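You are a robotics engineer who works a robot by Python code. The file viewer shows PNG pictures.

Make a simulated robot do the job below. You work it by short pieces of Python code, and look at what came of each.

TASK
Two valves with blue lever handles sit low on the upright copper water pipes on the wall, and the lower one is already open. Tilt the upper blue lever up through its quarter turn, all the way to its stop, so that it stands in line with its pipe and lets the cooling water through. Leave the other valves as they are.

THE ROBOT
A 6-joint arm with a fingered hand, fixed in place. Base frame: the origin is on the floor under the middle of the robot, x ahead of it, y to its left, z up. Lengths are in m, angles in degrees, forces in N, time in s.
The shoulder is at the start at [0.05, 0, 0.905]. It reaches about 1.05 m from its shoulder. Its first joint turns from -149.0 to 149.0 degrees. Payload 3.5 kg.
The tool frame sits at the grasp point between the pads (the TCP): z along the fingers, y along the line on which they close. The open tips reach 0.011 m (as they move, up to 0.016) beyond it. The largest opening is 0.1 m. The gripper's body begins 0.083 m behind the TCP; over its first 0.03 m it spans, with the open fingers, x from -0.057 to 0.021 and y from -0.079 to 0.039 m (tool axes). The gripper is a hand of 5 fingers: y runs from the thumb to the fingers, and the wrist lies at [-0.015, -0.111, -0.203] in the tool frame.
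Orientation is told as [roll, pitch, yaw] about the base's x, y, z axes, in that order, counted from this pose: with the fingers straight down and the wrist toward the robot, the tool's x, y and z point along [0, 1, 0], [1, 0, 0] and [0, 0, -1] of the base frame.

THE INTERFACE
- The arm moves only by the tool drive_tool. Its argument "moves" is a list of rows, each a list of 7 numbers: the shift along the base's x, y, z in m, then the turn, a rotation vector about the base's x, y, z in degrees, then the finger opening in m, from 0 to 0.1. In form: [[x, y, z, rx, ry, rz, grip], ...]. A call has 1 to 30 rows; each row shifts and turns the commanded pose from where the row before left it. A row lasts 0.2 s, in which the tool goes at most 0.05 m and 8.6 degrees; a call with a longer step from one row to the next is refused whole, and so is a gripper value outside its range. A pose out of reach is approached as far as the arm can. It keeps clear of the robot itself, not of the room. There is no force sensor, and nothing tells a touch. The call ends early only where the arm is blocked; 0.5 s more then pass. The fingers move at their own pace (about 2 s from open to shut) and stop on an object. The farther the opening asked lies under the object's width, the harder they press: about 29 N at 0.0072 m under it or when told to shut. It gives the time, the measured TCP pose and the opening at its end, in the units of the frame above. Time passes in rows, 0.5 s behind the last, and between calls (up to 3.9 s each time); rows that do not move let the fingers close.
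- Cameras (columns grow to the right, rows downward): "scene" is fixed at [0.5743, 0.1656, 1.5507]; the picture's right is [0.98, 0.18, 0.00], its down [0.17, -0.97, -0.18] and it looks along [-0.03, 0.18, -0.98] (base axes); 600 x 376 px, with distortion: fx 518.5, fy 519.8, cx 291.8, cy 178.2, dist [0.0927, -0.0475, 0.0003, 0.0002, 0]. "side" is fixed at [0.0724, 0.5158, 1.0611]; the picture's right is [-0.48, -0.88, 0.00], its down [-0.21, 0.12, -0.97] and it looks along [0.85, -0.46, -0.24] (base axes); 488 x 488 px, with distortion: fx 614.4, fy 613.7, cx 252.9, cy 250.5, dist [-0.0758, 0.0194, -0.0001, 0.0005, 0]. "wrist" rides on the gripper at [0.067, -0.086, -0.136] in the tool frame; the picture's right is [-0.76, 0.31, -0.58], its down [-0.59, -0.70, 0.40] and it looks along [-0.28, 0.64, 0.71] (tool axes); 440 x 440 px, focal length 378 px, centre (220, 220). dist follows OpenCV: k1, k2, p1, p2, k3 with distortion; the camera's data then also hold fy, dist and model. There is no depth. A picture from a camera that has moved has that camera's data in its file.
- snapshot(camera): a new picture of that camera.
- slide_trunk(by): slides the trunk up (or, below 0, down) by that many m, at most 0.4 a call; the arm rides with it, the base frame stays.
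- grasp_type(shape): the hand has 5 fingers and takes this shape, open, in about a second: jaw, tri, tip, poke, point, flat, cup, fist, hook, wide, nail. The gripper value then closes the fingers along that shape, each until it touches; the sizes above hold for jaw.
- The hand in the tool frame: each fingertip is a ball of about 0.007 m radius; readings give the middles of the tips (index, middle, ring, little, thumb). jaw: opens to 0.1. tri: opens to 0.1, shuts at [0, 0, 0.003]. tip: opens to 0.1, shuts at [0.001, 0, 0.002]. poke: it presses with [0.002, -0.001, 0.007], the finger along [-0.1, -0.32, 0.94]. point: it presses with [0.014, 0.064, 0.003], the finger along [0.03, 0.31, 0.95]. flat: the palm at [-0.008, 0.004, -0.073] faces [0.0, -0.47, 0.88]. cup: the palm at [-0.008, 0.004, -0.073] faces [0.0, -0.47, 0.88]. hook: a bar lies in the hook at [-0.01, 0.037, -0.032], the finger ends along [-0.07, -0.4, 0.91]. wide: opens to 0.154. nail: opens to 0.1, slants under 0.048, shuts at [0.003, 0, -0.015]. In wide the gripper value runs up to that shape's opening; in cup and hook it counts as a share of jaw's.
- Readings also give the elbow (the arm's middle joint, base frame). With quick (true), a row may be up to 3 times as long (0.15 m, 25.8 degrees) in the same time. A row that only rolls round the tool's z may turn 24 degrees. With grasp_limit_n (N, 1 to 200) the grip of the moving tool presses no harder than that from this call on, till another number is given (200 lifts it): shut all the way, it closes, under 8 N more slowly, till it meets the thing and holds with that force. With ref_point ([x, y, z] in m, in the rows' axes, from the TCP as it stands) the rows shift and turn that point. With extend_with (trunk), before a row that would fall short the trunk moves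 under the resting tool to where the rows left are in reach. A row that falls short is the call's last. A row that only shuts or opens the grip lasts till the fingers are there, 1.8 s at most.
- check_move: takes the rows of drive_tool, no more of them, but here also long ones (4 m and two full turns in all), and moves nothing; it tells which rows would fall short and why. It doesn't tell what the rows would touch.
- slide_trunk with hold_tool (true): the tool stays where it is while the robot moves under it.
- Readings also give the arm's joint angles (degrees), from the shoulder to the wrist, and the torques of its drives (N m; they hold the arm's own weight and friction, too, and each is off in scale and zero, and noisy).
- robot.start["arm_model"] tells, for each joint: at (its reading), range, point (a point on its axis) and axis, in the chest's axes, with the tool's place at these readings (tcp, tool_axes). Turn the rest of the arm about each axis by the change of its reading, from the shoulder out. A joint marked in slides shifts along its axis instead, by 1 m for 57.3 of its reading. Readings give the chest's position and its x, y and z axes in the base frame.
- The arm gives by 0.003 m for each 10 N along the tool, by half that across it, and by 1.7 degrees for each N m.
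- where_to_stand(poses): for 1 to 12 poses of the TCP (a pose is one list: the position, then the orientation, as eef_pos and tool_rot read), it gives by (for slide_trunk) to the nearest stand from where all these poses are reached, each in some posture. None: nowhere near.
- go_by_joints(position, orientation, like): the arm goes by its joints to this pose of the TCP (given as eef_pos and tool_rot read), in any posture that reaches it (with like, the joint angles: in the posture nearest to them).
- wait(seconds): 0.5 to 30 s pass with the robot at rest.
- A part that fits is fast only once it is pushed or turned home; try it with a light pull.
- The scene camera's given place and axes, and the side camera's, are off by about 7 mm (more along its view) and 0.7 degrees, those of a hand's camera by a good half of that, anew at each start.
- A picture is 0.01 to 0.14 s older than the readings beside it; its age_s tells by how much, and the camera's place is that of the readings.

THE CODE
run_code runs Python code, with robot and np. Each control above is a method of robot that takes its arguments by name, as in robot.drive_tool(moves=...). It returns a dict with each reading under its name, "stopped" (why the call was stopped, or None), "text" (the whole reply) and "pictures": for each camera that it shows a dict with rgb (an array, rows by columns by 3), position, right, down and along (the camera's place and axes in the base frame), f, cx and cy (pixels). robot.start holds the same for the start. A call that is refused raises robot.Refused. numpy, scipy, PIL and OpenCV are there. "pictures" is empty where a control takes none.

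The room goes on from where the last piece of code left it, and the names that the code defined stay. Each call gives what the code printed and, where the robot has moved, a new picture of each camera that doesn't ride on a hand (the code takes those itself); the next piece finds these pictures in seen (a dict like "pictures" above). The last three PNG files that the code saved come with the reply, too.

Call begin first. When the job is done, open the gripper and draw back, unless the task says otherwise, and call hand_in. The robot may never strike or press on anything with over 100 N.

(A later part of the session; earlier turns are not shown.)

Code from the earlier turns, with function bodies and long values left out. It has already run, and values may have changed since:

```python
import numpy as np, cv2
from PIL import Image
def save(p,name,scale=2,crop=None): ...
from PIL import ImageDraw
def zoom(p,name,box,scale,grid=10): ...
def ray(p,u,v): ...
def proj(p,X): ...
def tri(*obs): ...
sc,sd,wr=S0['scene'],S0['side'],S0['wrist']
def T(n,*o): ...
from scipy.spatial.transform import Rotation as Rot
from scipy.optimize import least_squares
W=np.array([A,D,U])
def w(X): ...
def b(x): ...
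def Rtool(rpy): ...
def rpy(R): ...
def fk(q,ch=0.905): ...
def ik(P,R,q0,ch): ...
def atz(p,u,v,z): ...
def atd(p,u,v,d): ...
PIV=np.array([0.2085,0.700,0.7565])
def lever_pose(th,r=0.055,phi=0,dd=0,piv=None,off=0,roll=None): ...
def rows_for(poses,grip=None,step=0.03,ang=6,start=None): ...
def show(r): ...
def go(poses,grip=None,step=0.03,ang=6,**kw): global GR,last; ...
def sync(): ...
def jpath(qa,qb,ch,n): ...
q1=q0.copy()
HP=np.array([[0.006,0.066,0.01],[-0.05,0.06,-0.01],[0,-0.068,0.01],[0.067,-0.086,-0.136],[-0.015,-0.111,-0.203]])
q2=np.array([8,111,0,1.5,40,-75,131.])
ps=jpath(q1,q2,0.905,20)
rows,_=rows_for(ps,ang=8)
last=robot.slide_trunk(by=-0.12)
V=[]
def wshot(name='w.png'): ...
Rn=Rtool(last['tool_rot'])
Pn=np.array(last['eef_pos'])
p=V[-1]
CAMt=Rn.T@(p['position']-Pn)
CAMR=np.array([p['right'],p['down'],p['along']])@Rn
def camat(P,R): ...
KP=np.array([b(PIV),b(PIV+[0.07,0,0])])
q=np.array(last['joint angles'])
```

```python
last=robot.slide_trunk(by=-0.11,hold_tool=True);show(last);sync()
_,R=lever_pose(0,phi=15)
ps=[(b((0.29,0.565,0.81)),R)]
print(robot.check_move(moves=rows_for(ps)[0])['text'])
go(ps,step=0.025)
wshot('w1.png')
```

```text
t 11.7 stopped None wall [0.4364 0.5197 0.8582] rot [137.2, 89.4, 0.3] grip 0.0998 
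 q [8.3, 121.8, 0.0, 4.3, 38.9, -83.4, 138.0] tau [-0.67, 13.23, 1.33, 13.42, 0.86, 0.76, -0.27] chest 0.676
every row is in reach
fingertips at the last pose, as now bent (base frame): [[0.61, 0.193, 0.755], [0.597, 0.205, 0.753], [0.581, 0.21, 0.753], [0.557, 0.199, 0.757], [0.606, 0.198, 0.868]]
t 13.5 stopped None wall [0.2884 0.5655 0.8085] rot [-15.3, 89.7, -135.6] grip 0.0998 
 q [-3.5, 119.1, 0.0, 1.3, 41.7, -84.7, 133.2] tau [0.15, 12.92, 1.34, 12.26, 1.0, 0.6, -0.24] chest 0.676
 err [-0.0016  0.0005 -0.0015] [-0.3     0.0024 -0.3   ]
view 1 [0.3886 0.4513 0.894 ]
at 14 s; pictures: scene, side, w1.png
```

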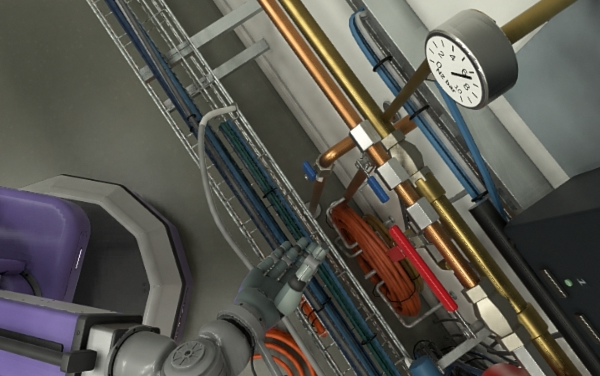

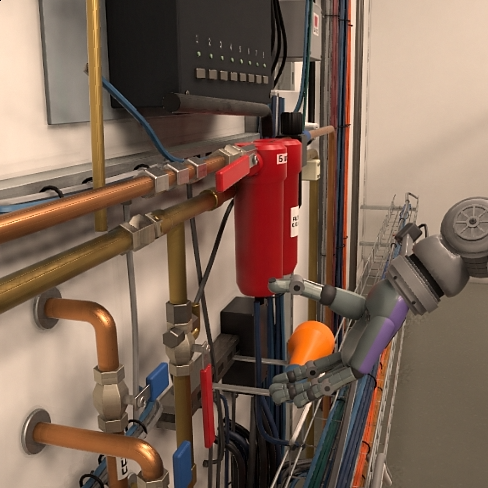

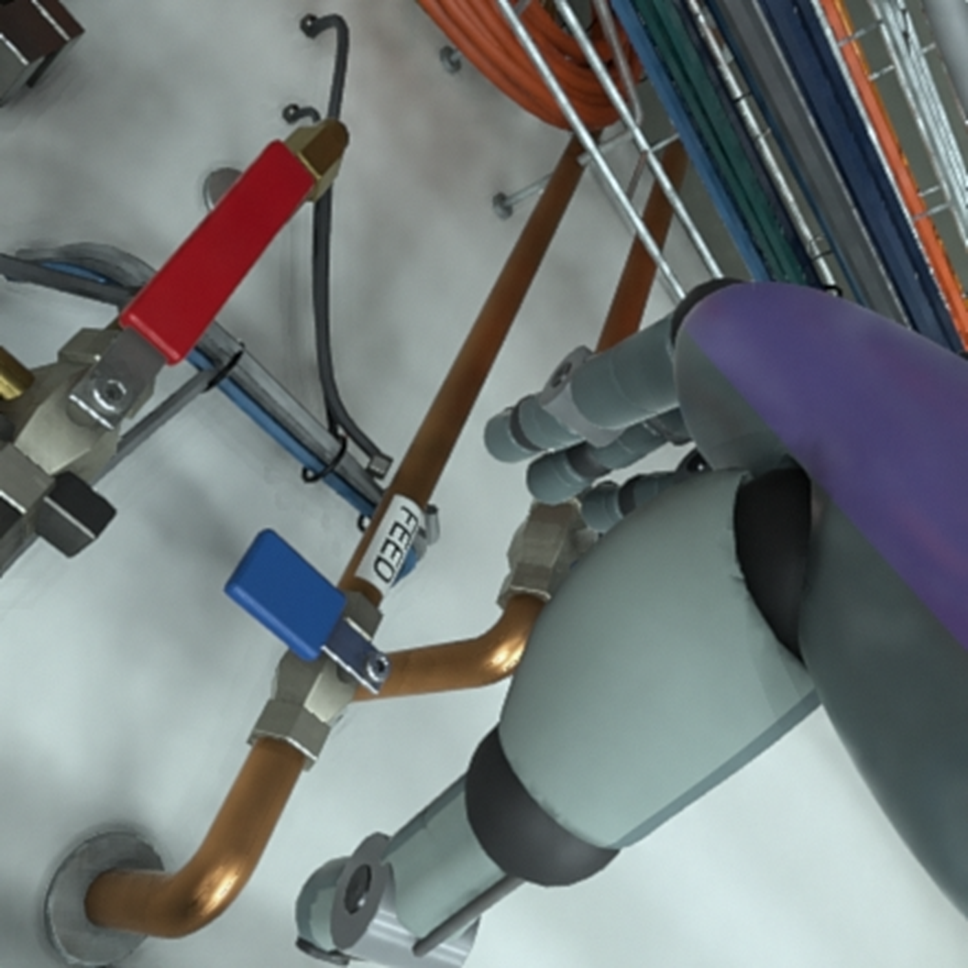

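```python
CAL=[(dict(last),{c:seen[c] for c in seen})]
_,R=lever_pose(10,phi=15)
ps=[(b((0.20,0.585,0.85)),R)]
print(robot.check_move(moves=rows_for(ps)[0])['text'])
go(ps,step=0.025)
wshot('w2.png')
CAL.append((dict(last),{c:robot.snapshot(camera=c)['pictures'][c] for c in ('scene','side')}))
_,R=lever_pose(0,phi=15)
ps=[(b((0.27,0.585,0.80)),R),(b((0.282,0.62,0.765)),R)]
print(robot.check_move(moves=rows_for(ps)[0])['text'])
go(ps,step=0.025)
wshot('w3.png')
```

```text
every row is in reach
fingertips at the last pose, as now bent (base frame): [[0.567, 0.264, 0.796], [0.555, 0.275, 0.791], [0.538, 0.28, 0.789], [0.514, 0.27, 0.791], [0.55, 0.283, 0.907]]
t 14.9 stopped None wall [0.1999 0.5861 0.8496] rot [75.0, 80.1, -45.6] grip 0.0998 
 q [-17.7, 126.3, 0.0, 0.6, 26.3, -81.6, 140.4] tau [0.44, 10.72, 1.31, 15.7, 0.61, 0.83, -0.17] chest 0.676
 err [-0.0001  0.0011 -0.0004] [ 0.0005  0.1    -0.6   ]
view 2 [0.2814 0.472  0.9511]
every row is in reach
fingertips at the last pose, as now bent (base frame): [[0.643, 0.238, 0.709], [0.631, 0.25, 0.707], [0.614, 0.255, 0.708], [0.59, 0.244, 0.712], [0.64, 0.243, 0.822]]
t 16.8 stopped None wall [0.2828 0.6214 0.765 ] rot [-111.6, 89.8, 128.5] grip 0.0998 
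 q [-8.5, 112.6, 0.0, 2.3, 40.1, -76.8, 132.2] tau [-0.78, 14.38, 1.16, 9.77, 0.75, 0.72, -0.11] chest 0.676
 err [0.0008 0.0014 0.    ] [0.0228 0.1987 0.1   ]
view 3 [0.382  0.5064 0.8501]
at 17 s; pictures: scene, side, w2.png, w3.png
```

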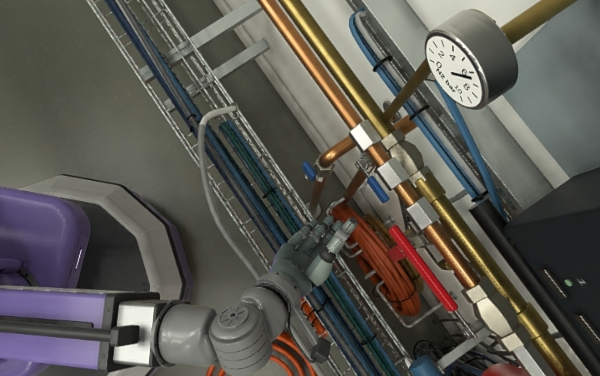

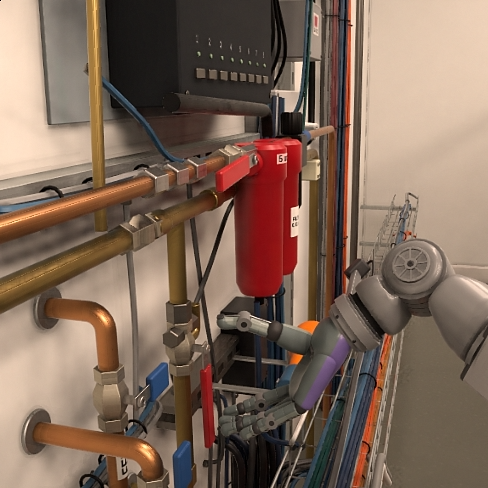

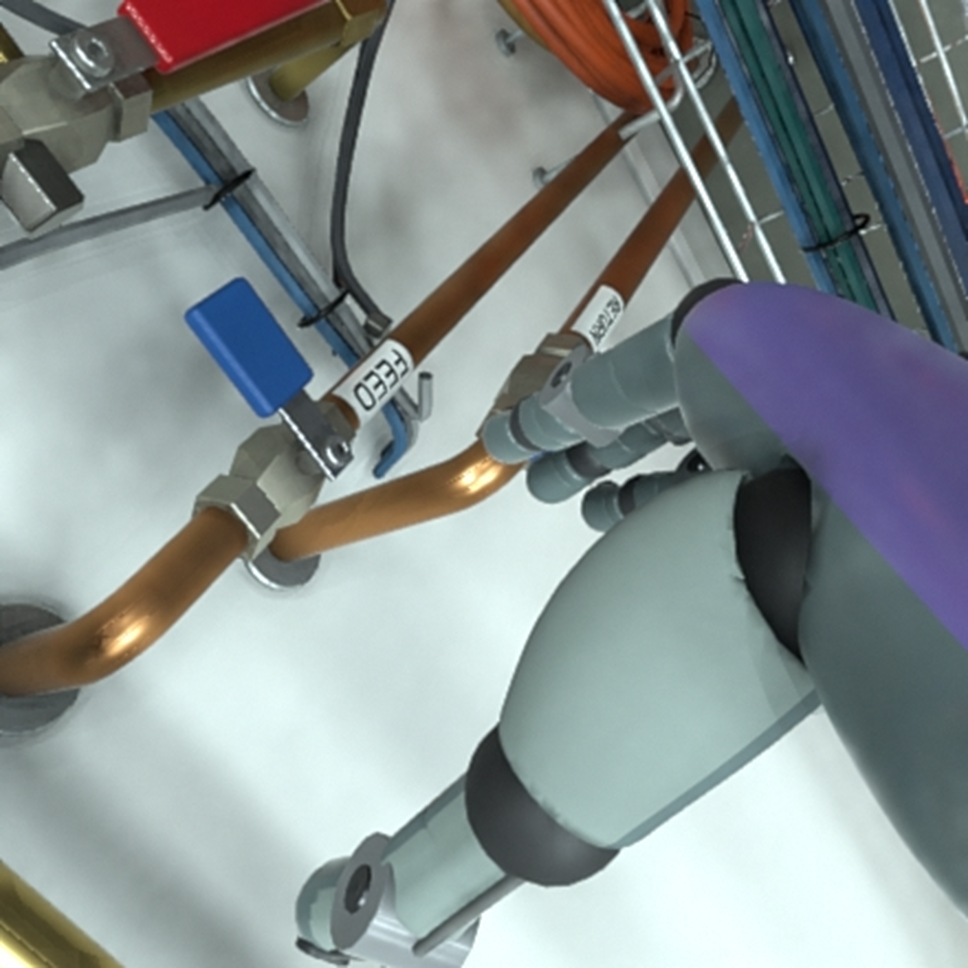

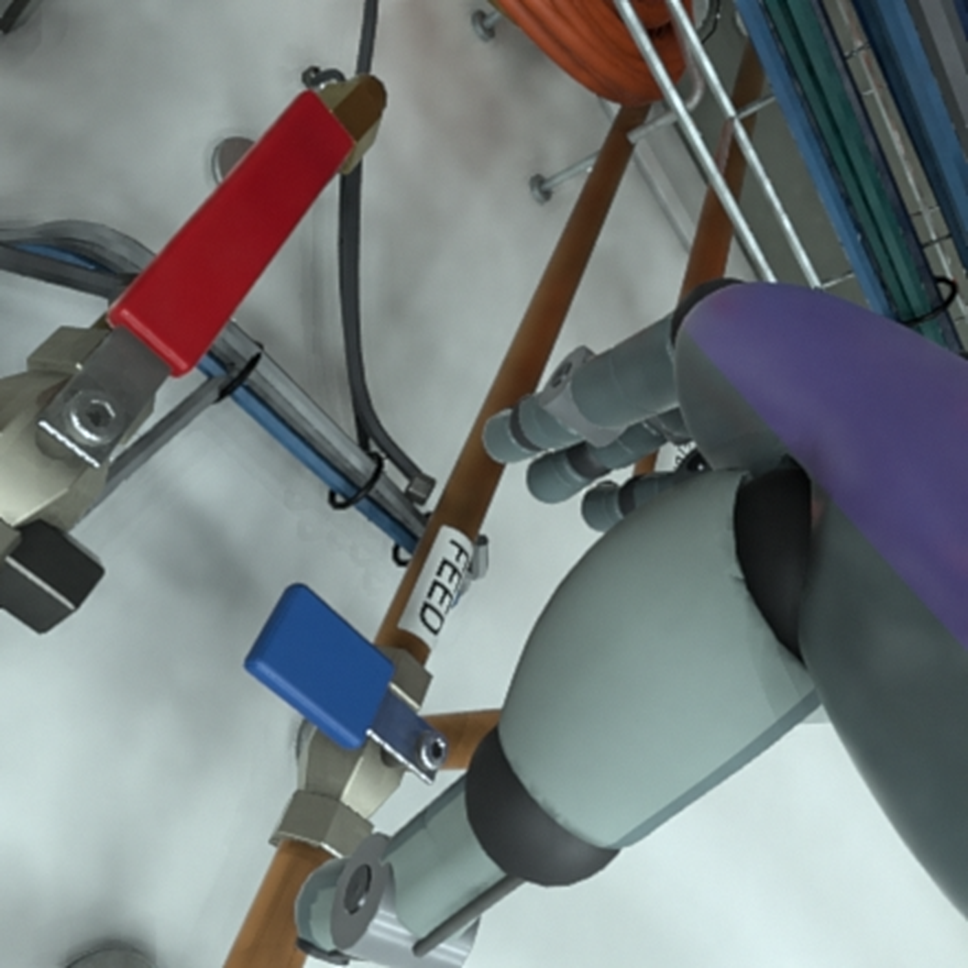

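```python
CAL.append((dict(last),{c:seen[c] for c in seen}))
zoom(V[1],'a.png',(90,225,200,355),8)
zoom(V[2],'b.png',(70,115,180,255),8)
zoom(V[3],'c.png',(100,255,220,395),7)
```

```text
at 17 s; pictures: a.png, b.png, c.png
```

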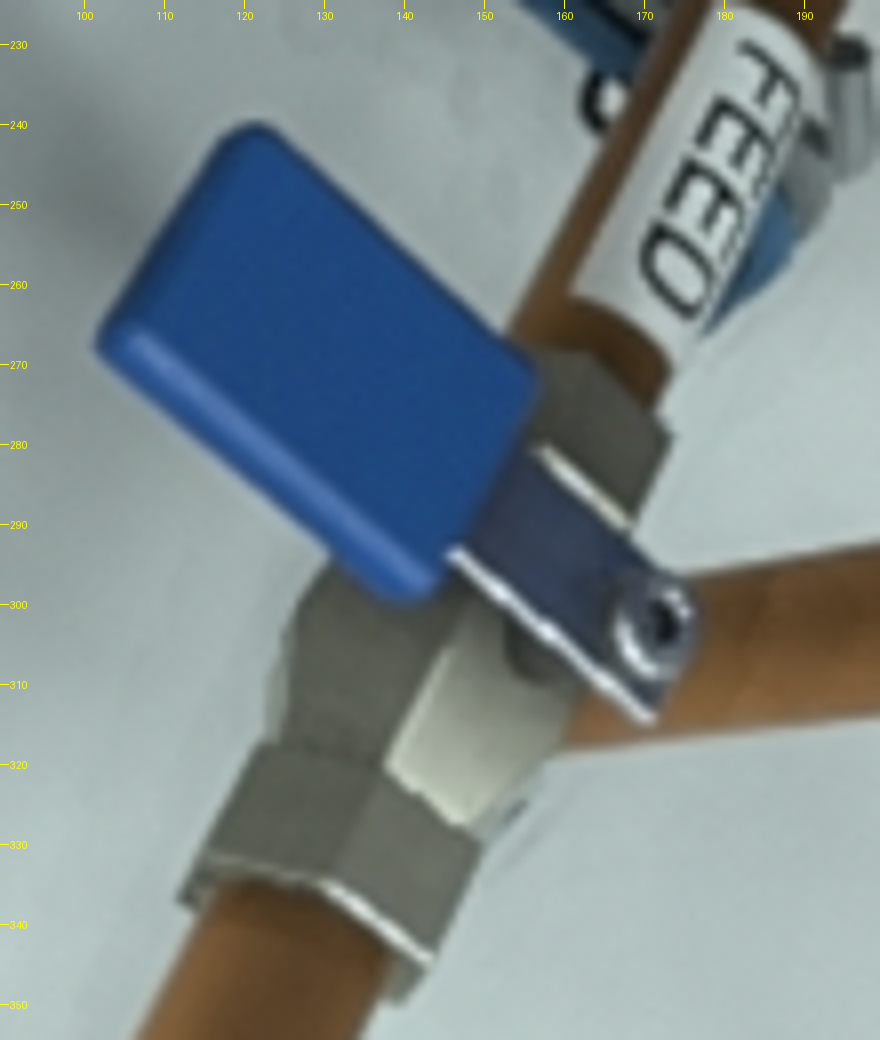

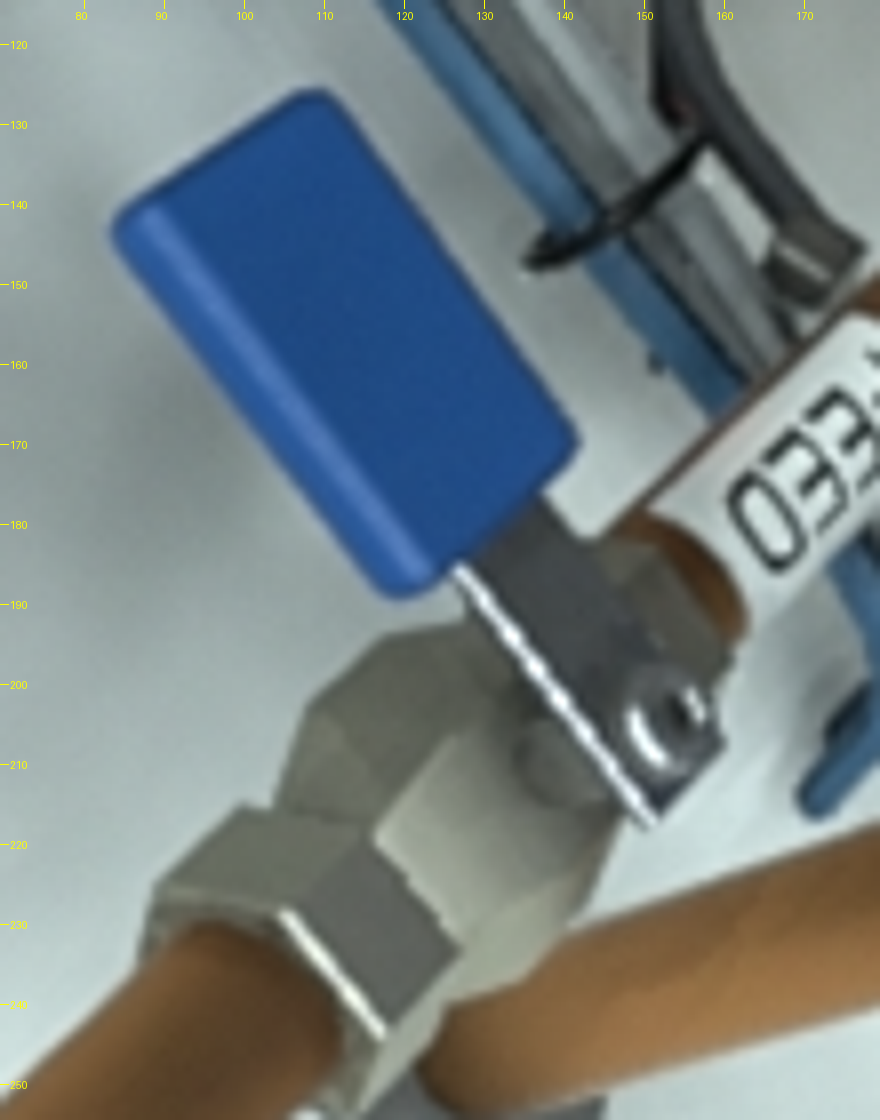

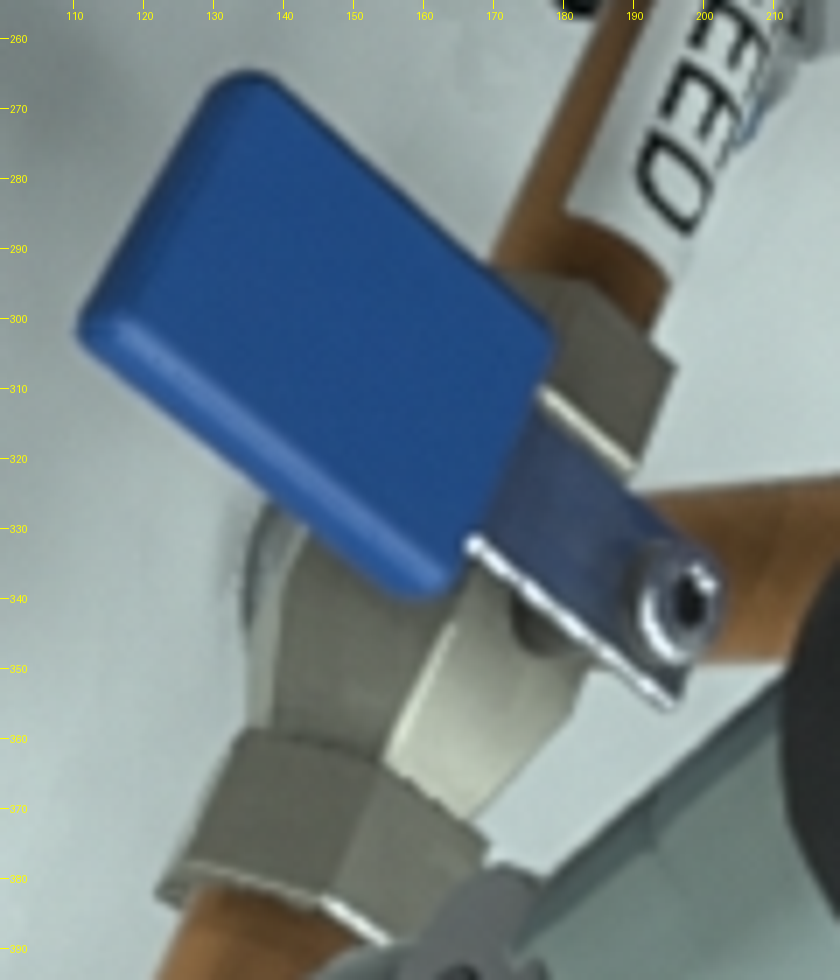

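```python
def TW(n,*o):
    X,e=tri(*o);print(n,w(X),np.round(e,4));return w(X)
scr=TW('screw',(V[1],172.2,302.6),(V[2],154.6,203.8),(V[3],197.8,340.2))
c1=TW('plate corner top',(V[1],170.3,314.2),(V[2],150.5,217),(V[3],195,355))
c2=TW('plate/blue top',(V[1],146,293.3),(V[2],126.5,185.3),(V[3],166.5,332))
c3=TW('tip top front',(V[1],106.3,266.3),(V[2],88.5,140.5),(V[3],116,300.5))
c4=TW('root top front',(V[1],142.5,297.5),(V[2],122.5,187),(V[3],162,337.5))
c5=TW('tip bottom',(V[1],122,242),(V[2],109,127.5),(V[3],135.5,267.5))
c6=TW('root bottom',(V[1],155.5,271.5),(V[2],140,169.5),(V[3],177,303.5))
c7=TW('hex top',(V[1],143,344.5),(V[2],117.2,243.3))
c8=TW('hex top2',(V[1],130,335),(V[2],104.7,228.5),(V[3],145.5,383))
rs=TW('red screw',(V[1],114/2.2,391/2.2),(V[2],94/2.2,52/2.2),(V[3],97/2.2,413/2.2))
rs=TW('red tip',(V[1],279/2.2,143/2.2),(V[3],309/2.2,93/2.2))
P,R=np.array(last['eef_pos']),Rtool(last['tool_rot'])
ft=np.array(last['fingertips']);print(ft)
F=P+ft@R.T
print('wrist',proj(V[3],F)); print('side',proj(CAL[-1][1]['side'],F));print('scene',proj(CAL[-1][1]['scene'],F))
def mark(p,X,name,box,scale):
    zoom(p,name,box,scale,20);im=Image.open(name);d=ImageDraw.Draw(im)
    for u,v in proj(p,X):
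        x,y=(u-box[0]+.5)*scale,(v-box[1]+.5)*scale;d.ellipse([x-3,y-3,x+3,y+3],outline=(255,0,255),width=2)
    im.save(name)
X=np.vstack([F,[b(x) for x in (scr,c3,c4,c5,c6)]])
mark(V[3],X,'a.png',(100,150,330,440),3.4)
mark(CAL[-1][1]['side'],X,'b.png',(120,290,300,470),5.5)
mark(CAL[-1][1]['scene'],X,'c.png',(280,140,410,280),7)
```

```text
screw [0.2172 0.6969 0.7472] [0.0004 0.001  0.0014]
plate corner top [0.2104 0.7021 0.7542] [0.0004 0.0013 0.0014]
plate/blue top [0.2422 0.7003 0.7555] [0.0006 0.0016 0.0016]
tip top front [0.2848 0.6992 0.7605] [0.0002 0.0009 0.0009]
root top front [0.2434 0.7003 0.7602] [0.0004 0.0012 0.0014]
tip bottom [0.2844 0.6997 0.7355] [0.0004 0.0013 0.0011]
root bottom [0.2448 0.6988 0.7354] [0.0007 0.0016 0.0014]
hex top [0.2097 0.7227 0.7814] [0.0006 0.0006]
hex top2 [0.225  0.7218 0.7816] [0.0004 0.0012 0.0014]
red screw [0.3587 0.6779 0.7495] [0.0003 0.0013 0.0011]
red tip [0.3768 0.6691 0.6273] [0.0002 0.0002]
[[ 0.0061  0.0555  0.    ]
 [-0.0103  0.0574  0.0042]
 [-0.028   0.0561 -0.0006]
 [-0.0424  0.0531 -0.021 ]
 [-0.0006 -0.0584  0.0028]]
wrist [[237.1186 203.3232]
 [255.1239 221.7644]
 [282.8237 238.3972]
 [327.4173 244.0643]
 [157.8859 432.1183]]
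side [[228.66   413.4676]
 [224.051  422.0938]
 [227.2987 429.2511]
 [245.4202 433.9776]
 [224.7399 322.4365]]
scene [[342.5461 239.1601]
 [336.1926 230.6353]
 [325.9179 225.7476]
 [311.113  229.4864]
 [348.0426 229.1637]]
at 17 s; pictures: a.png, b.png, c.png
```

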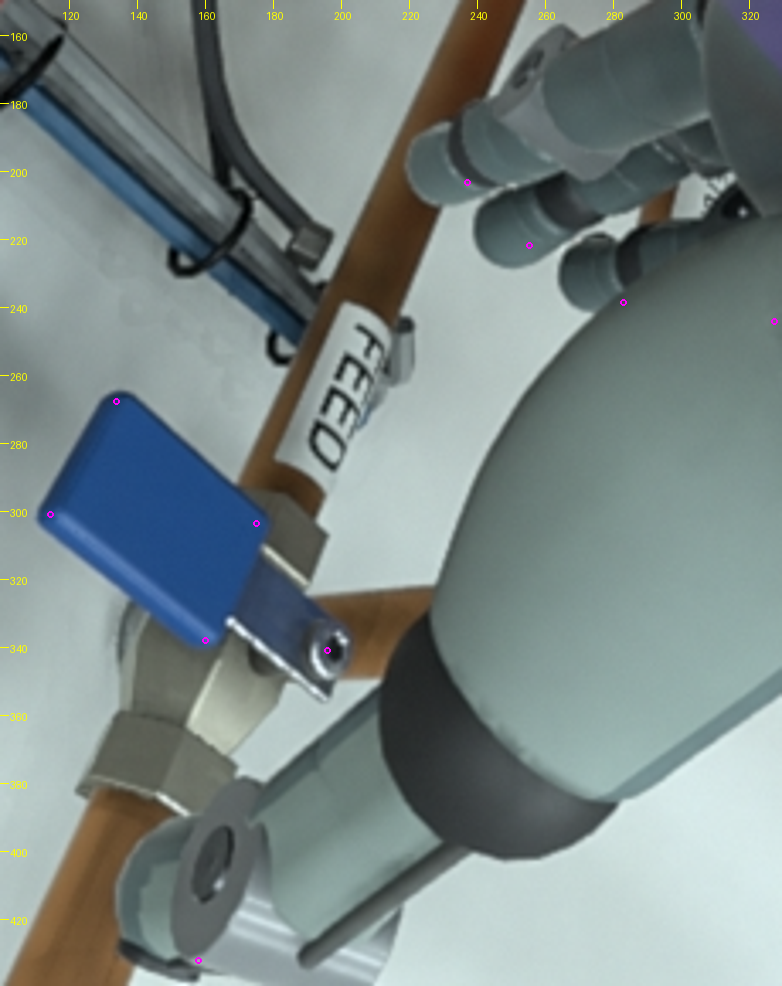

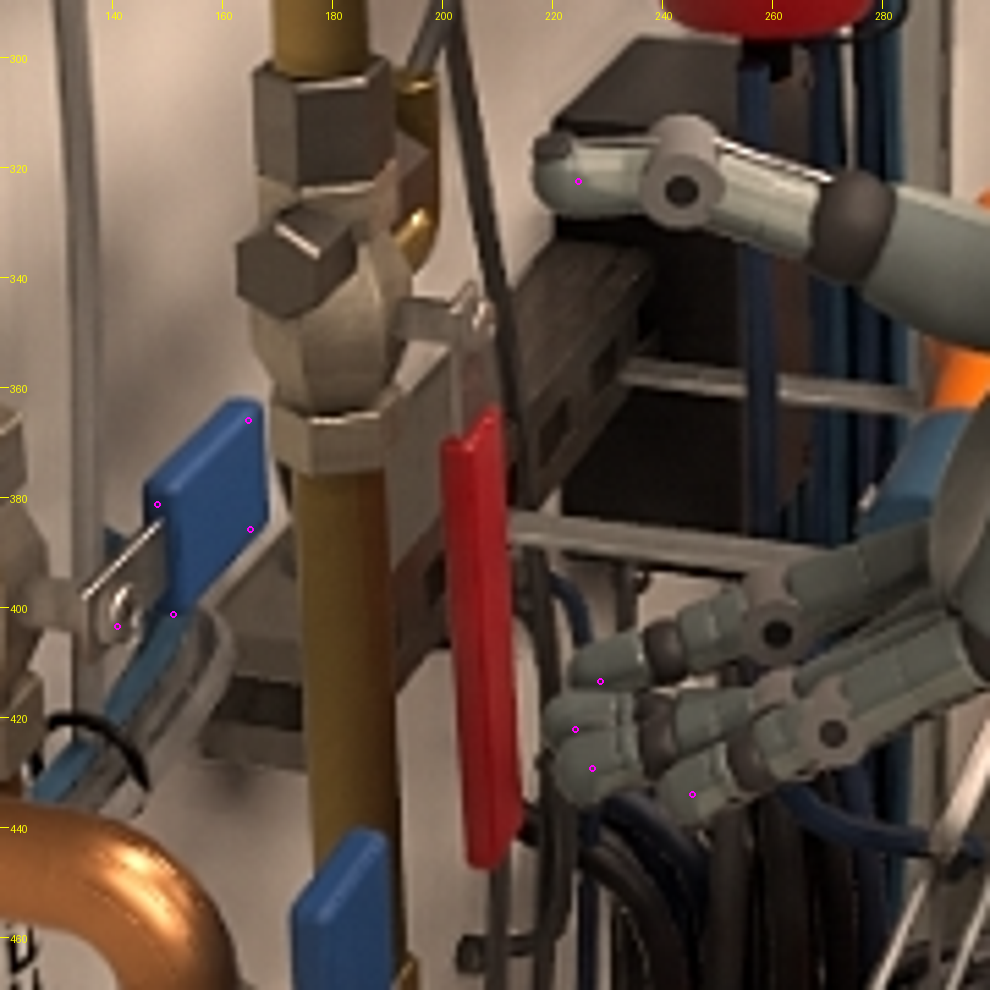

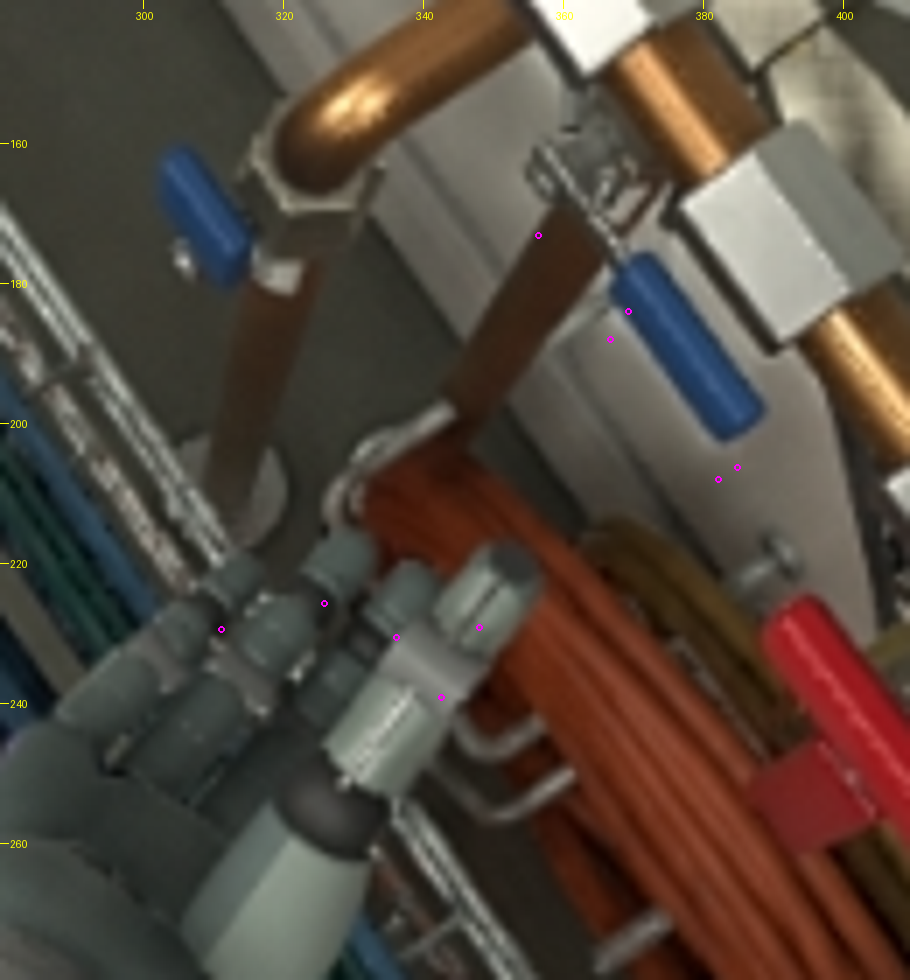

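```python
def adj(p,x):
    Rc=np.array([p['right'],p['down'],p['along']]);q=dict(p)
    q['position']=np.array(p['position'])+Rc.T@x[:3]
    r=Rot.from_rotvec(np.radians(x[3:6])).as_matrix()@Rc
    q['right'],q['down'],q['along']=r;return q
cams={'w1':(V[1],0),'w2':(V[2],0),'w3':(V[3],0),'sd':(sd,1),'sc':(sc,2),'w0':(wr,0),'v0':(V[0],0)}
pts={'screw':(scr,{'w1':(172.2,302.6),'w2':(154.6,203.8),'w3':(197.8,340.2),'sd':(142.3,400.7),'sc':(356.3,164.5)}),
'c1':(c1,{'w1':(170.3,314.2),'w2':(150.5,217),'w3':(195,355),'sd':(134.7,398.3)}),
'c2':(c2,{'w1':(146,293.3),'w2':(126.5,185.3),'w3':(166.5,332),'sd':(148.8,384.5),'sc':(367.7,176.5)}),
'c3':(c3,{'w1':(106.3,266.3),'w2':(88.5,140.5),'w3':(116,300.5),'sd':(166,364),'sc':(383.5,200.5)}),
'c4':(c4,{'w1':(142.5,297.5),'w2':(122.5,187),'w3':(162,337.5),'sd':(150.5,378.5),'sc':(368.5,179)}),
'c5':(c5,{'w1':(122,242),'w2':(109,127.5),'w3':(135.5,267.5),'sd':(167,383.5)}),
'c6':(c6,{'w1':(155.5,271.5),'w2':(140,169.5),'w3':(177,303.5),'sd':(152,399.5)}),
'c8':(c8,{'w1':(130,335),'w2':(104.7,228.5),'w3':(145.5,383)}),
'rs':(np.array([0.3587,0.6779,0.7495]),{'w1':(51.4,177.3),'w2':(42.3,23.2),'w3':(43.7,187.3),'sd':(207.3,346.8),'v0':(222,286.5)}),
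}
known=[('w3',F[0],(232,198),2),('w3',F[1],(251,216),2),('w3',F[2],(275.5,230),2),('w3',F[4],(153,417),8),
('sd',F[4],(222.5,322),1.2),('sd',F[0],(228,411),1.2),('sd',F[2],(226,430),1.2),('sd',F[3],(245,434),1.2),
('sc',F[4],(351,222.5),1.2),('sc',F[1],(337.3,224.5),1.2),('sc',F[2],(328.5,219.5),1.2),('sc',F[3],(313.5,222.5),1.2)]
names=list(pts)
def res(x):
    off=x[:18].reshape(3,6);X=x[18:].reshape(-1,3);r=[]
    C={k:adj(p,off[i]) for k,(p,i) in cams.items()}
    for n,Xi in zip(names,X):
        for k,uv in pts[n][1].items(): r+=list((proj(C[k],b(Xi))[0]-uv)/0.8)
    for k,Xi,uv,s in known: r+=list((proj(C[k],Xi)[0]-uv)/s)
    for i,s in enumerate((0.6,1,1)): r+=list(off[i,:3]/(0.006*s))+list(off[i,3:]/(0.6*s))
    return np.array(r)
x0=np.r_[np.zeros(18),np.concatenate([pts[n][0] for n in names])]
s=least_squares(res,x0,x_scale=np.r_[np.tile([.005]*3+[.5]*3,3),[.005]*(3*len(names))])
OFF=s.x[:18].reshape(3,6);print(OFF,s.cost,len(s.fun))
sig=np.sqrt(np.diag(np.linalg.inv(s.jac.T@s.jac)))[18:].reshape(-1,3)
for n,Xi,sg in zip(names,s.x[18:].reshape(-1,3),sig): print(n,Xi,sg)
print(np.round(s.fun,1))
```

```text
[[-0.0013  0.0044 -0.0068 -0.1902 -1.0585 -0.2456]
 [ 0.0012 -0.0039  0.0023  0.4429 -0.0551 -0.2976]
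 [-0.0017  0.0027  0.001   0.562   0.1327  0.2707]] 34.77905756590986 122
screw [0.2142 0.6924 0.7514] [0.0008 0.0008 0.0009]
c1 [0.2075 0.6973 0.7582] [0.0008 0.0009 0.0009]
c2 [0.2392 0.6963 0.7591] [0.0008 0.0008 0.0009]
c3 [0.2825 0.6947 0.7645] [0.0008 0.0008 0.0009]
c4 [0.2415 0.6947 0.7649] [0.0008 0.0008 0.0009]
c5 [0.282  0.6949 0.7395] [0.0008 0.0009 0.0009]
c6 [0.2419 0.6944 0.7392] [0.0008 0.0009 0.0009]
c8 [0.2225 0.7172 0.7857] [0.0011 0.0014 0.0011]
rs [0.3572 0.6727 0.7548] [0.0008 0.0009 0.0009]
[ 0.2  0.5  0.1  0.3 -0.9  0.2 -0.3  1.1 -0.7  2.   0.1  0.6  0.9 -0.2
 -0.6 -0.4 -0.2 -0.5  0.3  1.   1.4  0.1 -1.  -0.8 -0.2 -0.6  0.2  0.4
  0.   0.4  0.  -0.3  0.6 -0.4  0.1 -0.8  1.  -0.7  0.2  0.8  0.4 -1.1
 -0.5 -0.1  0.2 -0.  -0.1 -1.3 -0.3  0.8  0.5 -0.4 -0.  -0.4 -0.3 -0.2
 -0.2  1.4  1.1 -0.1 -0.8 -0.8  0.4  0.1  0.2  0.7  0.5 -0.3 -0.5 -0.2
 -1.   1.3 -0.1 -1.  -0.3  1.  -0.2  1.8  1.4 -2.4 -0.1 -0.4 -0.9 -0.4
  0.3  0.6  0.6 -0.6  0.7 -0.3 -0.1  1.2  0.4 -1.3 -0.3 -0.7 -0.6 -0.1
  0.8 -0.4 -0.4 -0.3 -0.3  0.2 -0.4  1.2 -1.9 -0.5 -2.9 -0.7  0.2 -0.6
  0.4  0.7 -0.1 -0.5 -0.3  0.5  0.2  0.9  0.2  0.5]
at 17 s; pictures: none, as the robot has not moved
```

```python
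PIV=np.array([0.2143,0.698,0.7519])
sdc,scc=adj(sd,OFF[1]),adj(sc,OFF[2])
TW('lower lever top',(scc,308,167),(sdc,181,447))
last=robot.slide_trunk(by=-0.05,hold_tool=True);show(last)
RR=0.054;PH=15
ps=[lever_pose(0,RR,PH,dd=-0.03)]
full=ps+[lever_pose(0,RR,PH,dd=0.004)]+[lever_pose(t,RR,PH,dd=0.004) for t in range(6,97,6)]
q=np.array(last['joint angles'])
for P,R in full[::3]+full[-1:]:
    q,c=ik(P,R,q,last['chest position'][2]);print(np.round(q,1))
print(robot.check_move(moves=rows_for(full,grip=0.06,ang=8)[0])['text'])
go(ps,grip=0.06,step=0.012)
last=robot.wait(seconds=0.6)
wshot('w.png')
def both():
    a=robot.snapshot(camera='side')['pictures']['side'];c=robot.snapshot(camera='scene')['pictures']['scene']
    zoom(a,'b.png',(80,280,280,488),4.8,20);zoom(c,'c.png',(280,120,430,270),6.5,20);return a,c
both();
```

```text
lower lever top [0.1708 0.6316 0.7342] [0.0008 0.0008]
t 18.2 stopped None wall [0.2811 0.6225 0.7653] rot [-85.0, 89.8, 155.0] grip 0.0998 
 q [-8.5, 117.6, 0.0, 3.5, 39.4, -80.7, 135.5] tau [0.38, 13.46, 0.83, 11.84, 0.9, 0.82, -0.25] chest 0.6264
[-13.  114.8   0.    4.8  37.  -76.  136.8]
[-17.3 115.5   0.    6.1  26.6 -71.9 133.5]
[-21.6 117.6   0.    5.5  12.1 -67.7 128. ]
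[-26.4 118.4   0.    4.7  -3.  -62.4 123.4]
[-31.2 117.8   0.    3.7 -18.9 -56.1 120.2]
[-35.6 115.6   0.    2.7 -35.8 -49.1 118.9]
[-37.9 113.4   0.    2.  -48.1 -44.3 119.6]
every row is in reach
fingertips at the last pose, as now bent (base frame): [[0.685, 0.312, 0.817], [0.687, 0.309, 0.8], [0.682, 0.302, 0.785], [0.663, 0.287, 0.775], [0.607, 0.392, 0.799]]
t 19.7 stopped None wall [0.2691 0.6705 0.7509] rot [-92.3, 89.8, 147.7] grip 0.0602 
 q [-13.0, 114.9, 0.0, 4.8, 37.2, -76.1, 137.0] tau [-0.34, 14.44, 1.42, 10.75, 0.82, 0.8, -0.19] chest 0.6264
 err [ 0.0008  0.0025 -0.001 ] [-0.044   0.1951 -0.    ]
view 4 [0.3693 0.5546 0.838 ]
at 20 s; pictures: scene, side, w.png, b.png, c.png
```

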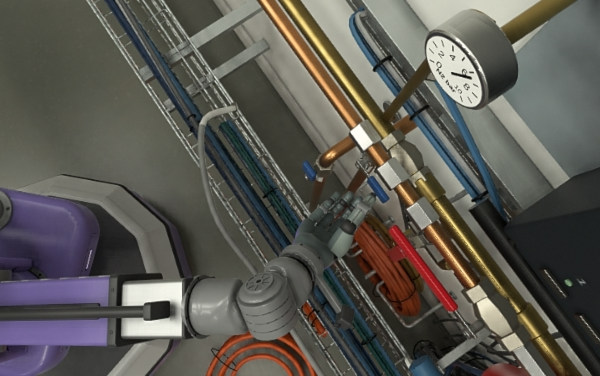

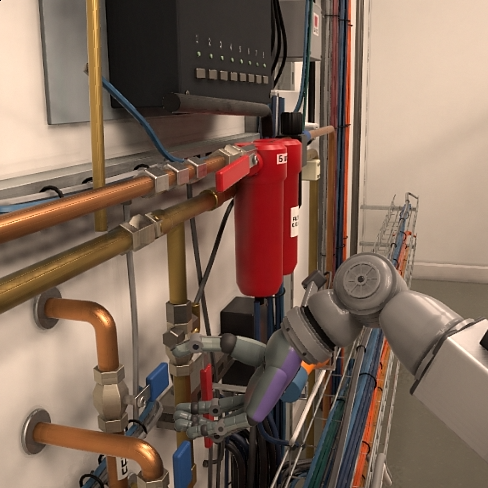

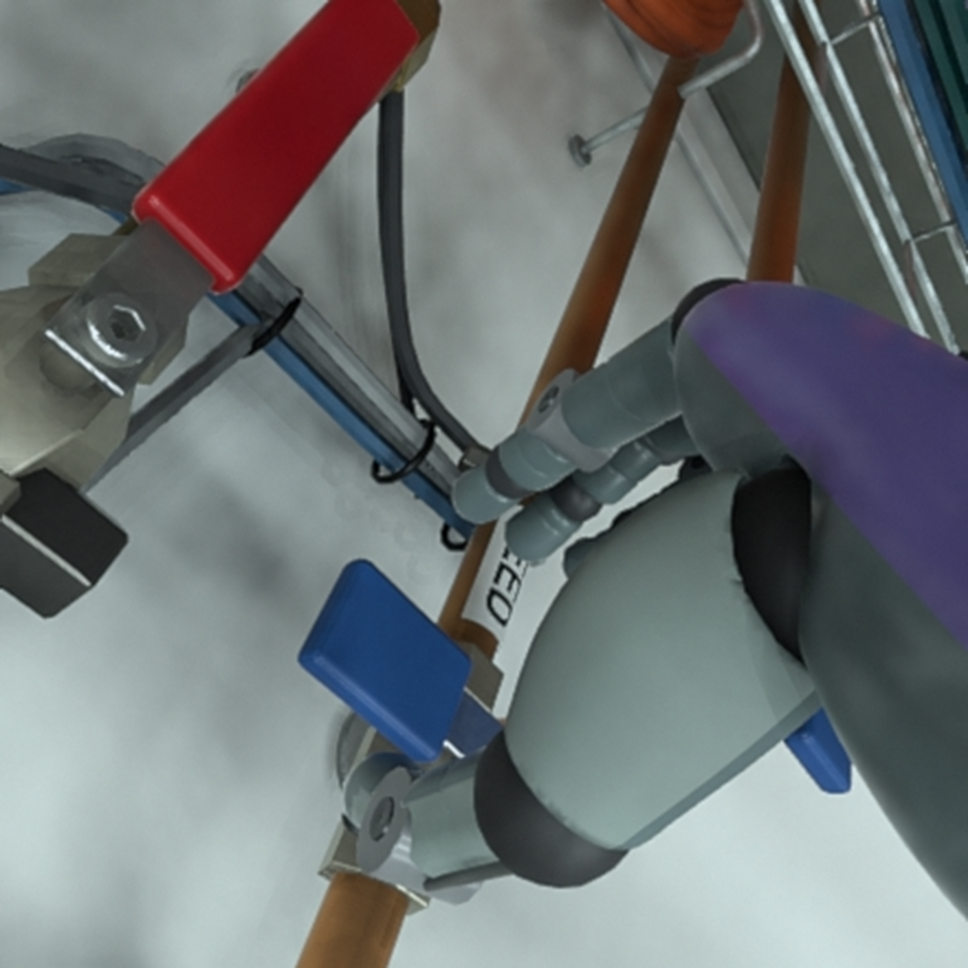

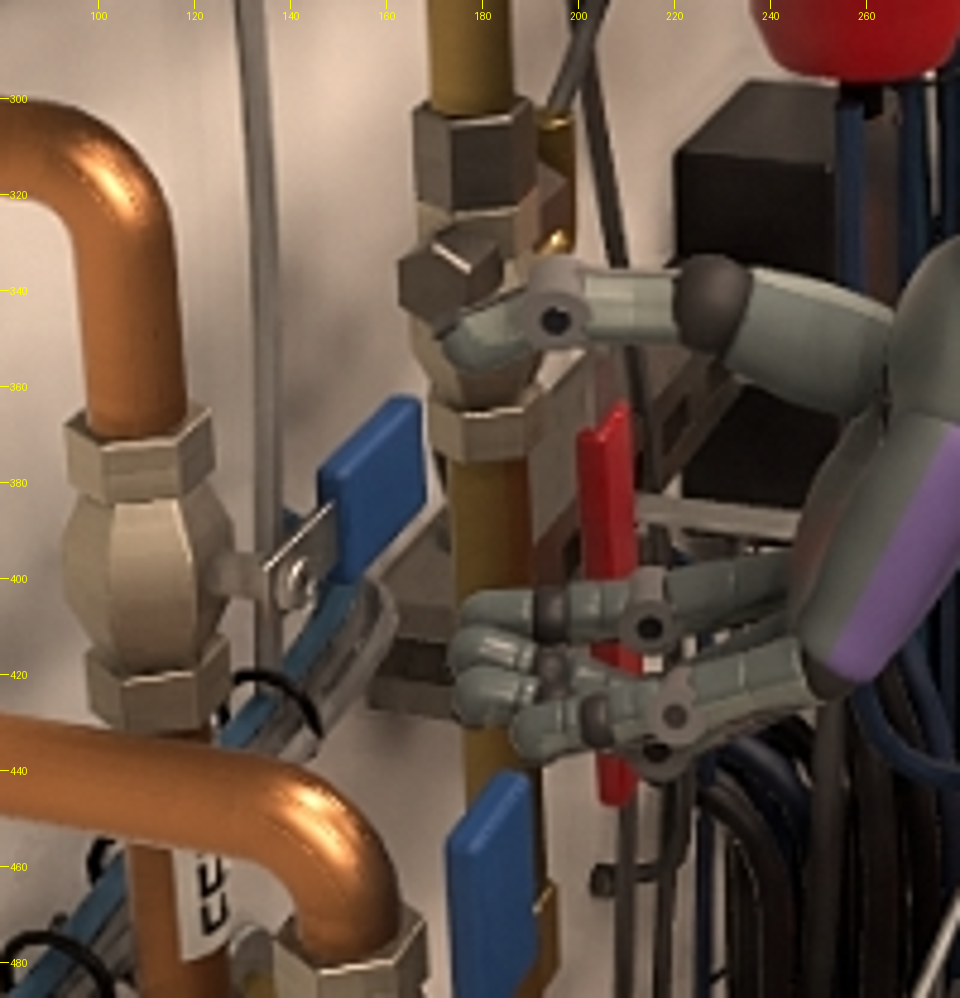

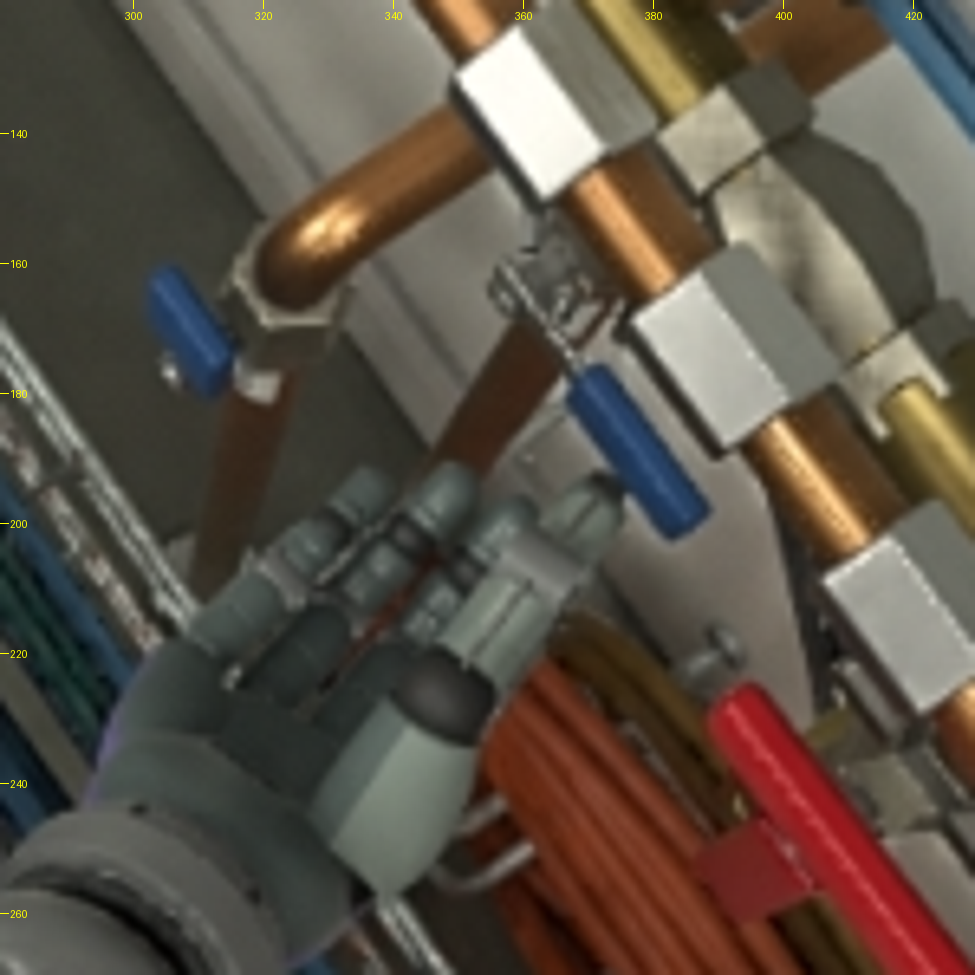

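```python
DD=0.004
go([lever_pose(0,RR,PH,dd=DD)],step=0.006)
last=robot.wait(seconds=0.5);show(last)
def tipsw():
    P,R=np.array(last['eef_pos']),Rtool(last['tool_rot'])
    return (P+np.array(last['fingertips'])@R.T)@W.T
print(tipsw())
wshot('w.png');both();
```

```text
t 22.0 stopped None wall [0.2678 0.7038 0.752 ] rot [-83.6, 89.8, 156.4] grip 0.06 
 q [-14.8, 113.7, 0.0, 6.4, 36.2, -74.2, 137.6] tau [0.48, 15.85, 1.59, 10.52, 0.84, 0.75, -0.19] chest 0.6264
 err [-0.0005  0.0018  0.0001] [-0.073   0.1862 -0.    ]
t 22.5 stopped None wall [0.2679 0.7036 0.752 ] rot [-89.3, 89.8, 150.7] grip 0.06 
 q [-14.8, 113.7, 0.0, 6.3, 36.2, -74.2, 137.6] tau [0.14, 15.58, 1.2, 10.43, 0.83, 0.65, -0.25] chest 0.6264
[[0.273  0.709  0.715 ]
 [0.2562 0.7038 0.7151]
 [0.2411 0.6974 0.7146]
 [0.2298 0.6796 0.7141]
 [0.2673 0.7064 0.7899]]
view 5 [0.3683 0.5894 0.8387]
at 23 s; pictures: scene, side, w.png, b.png, c.png
```

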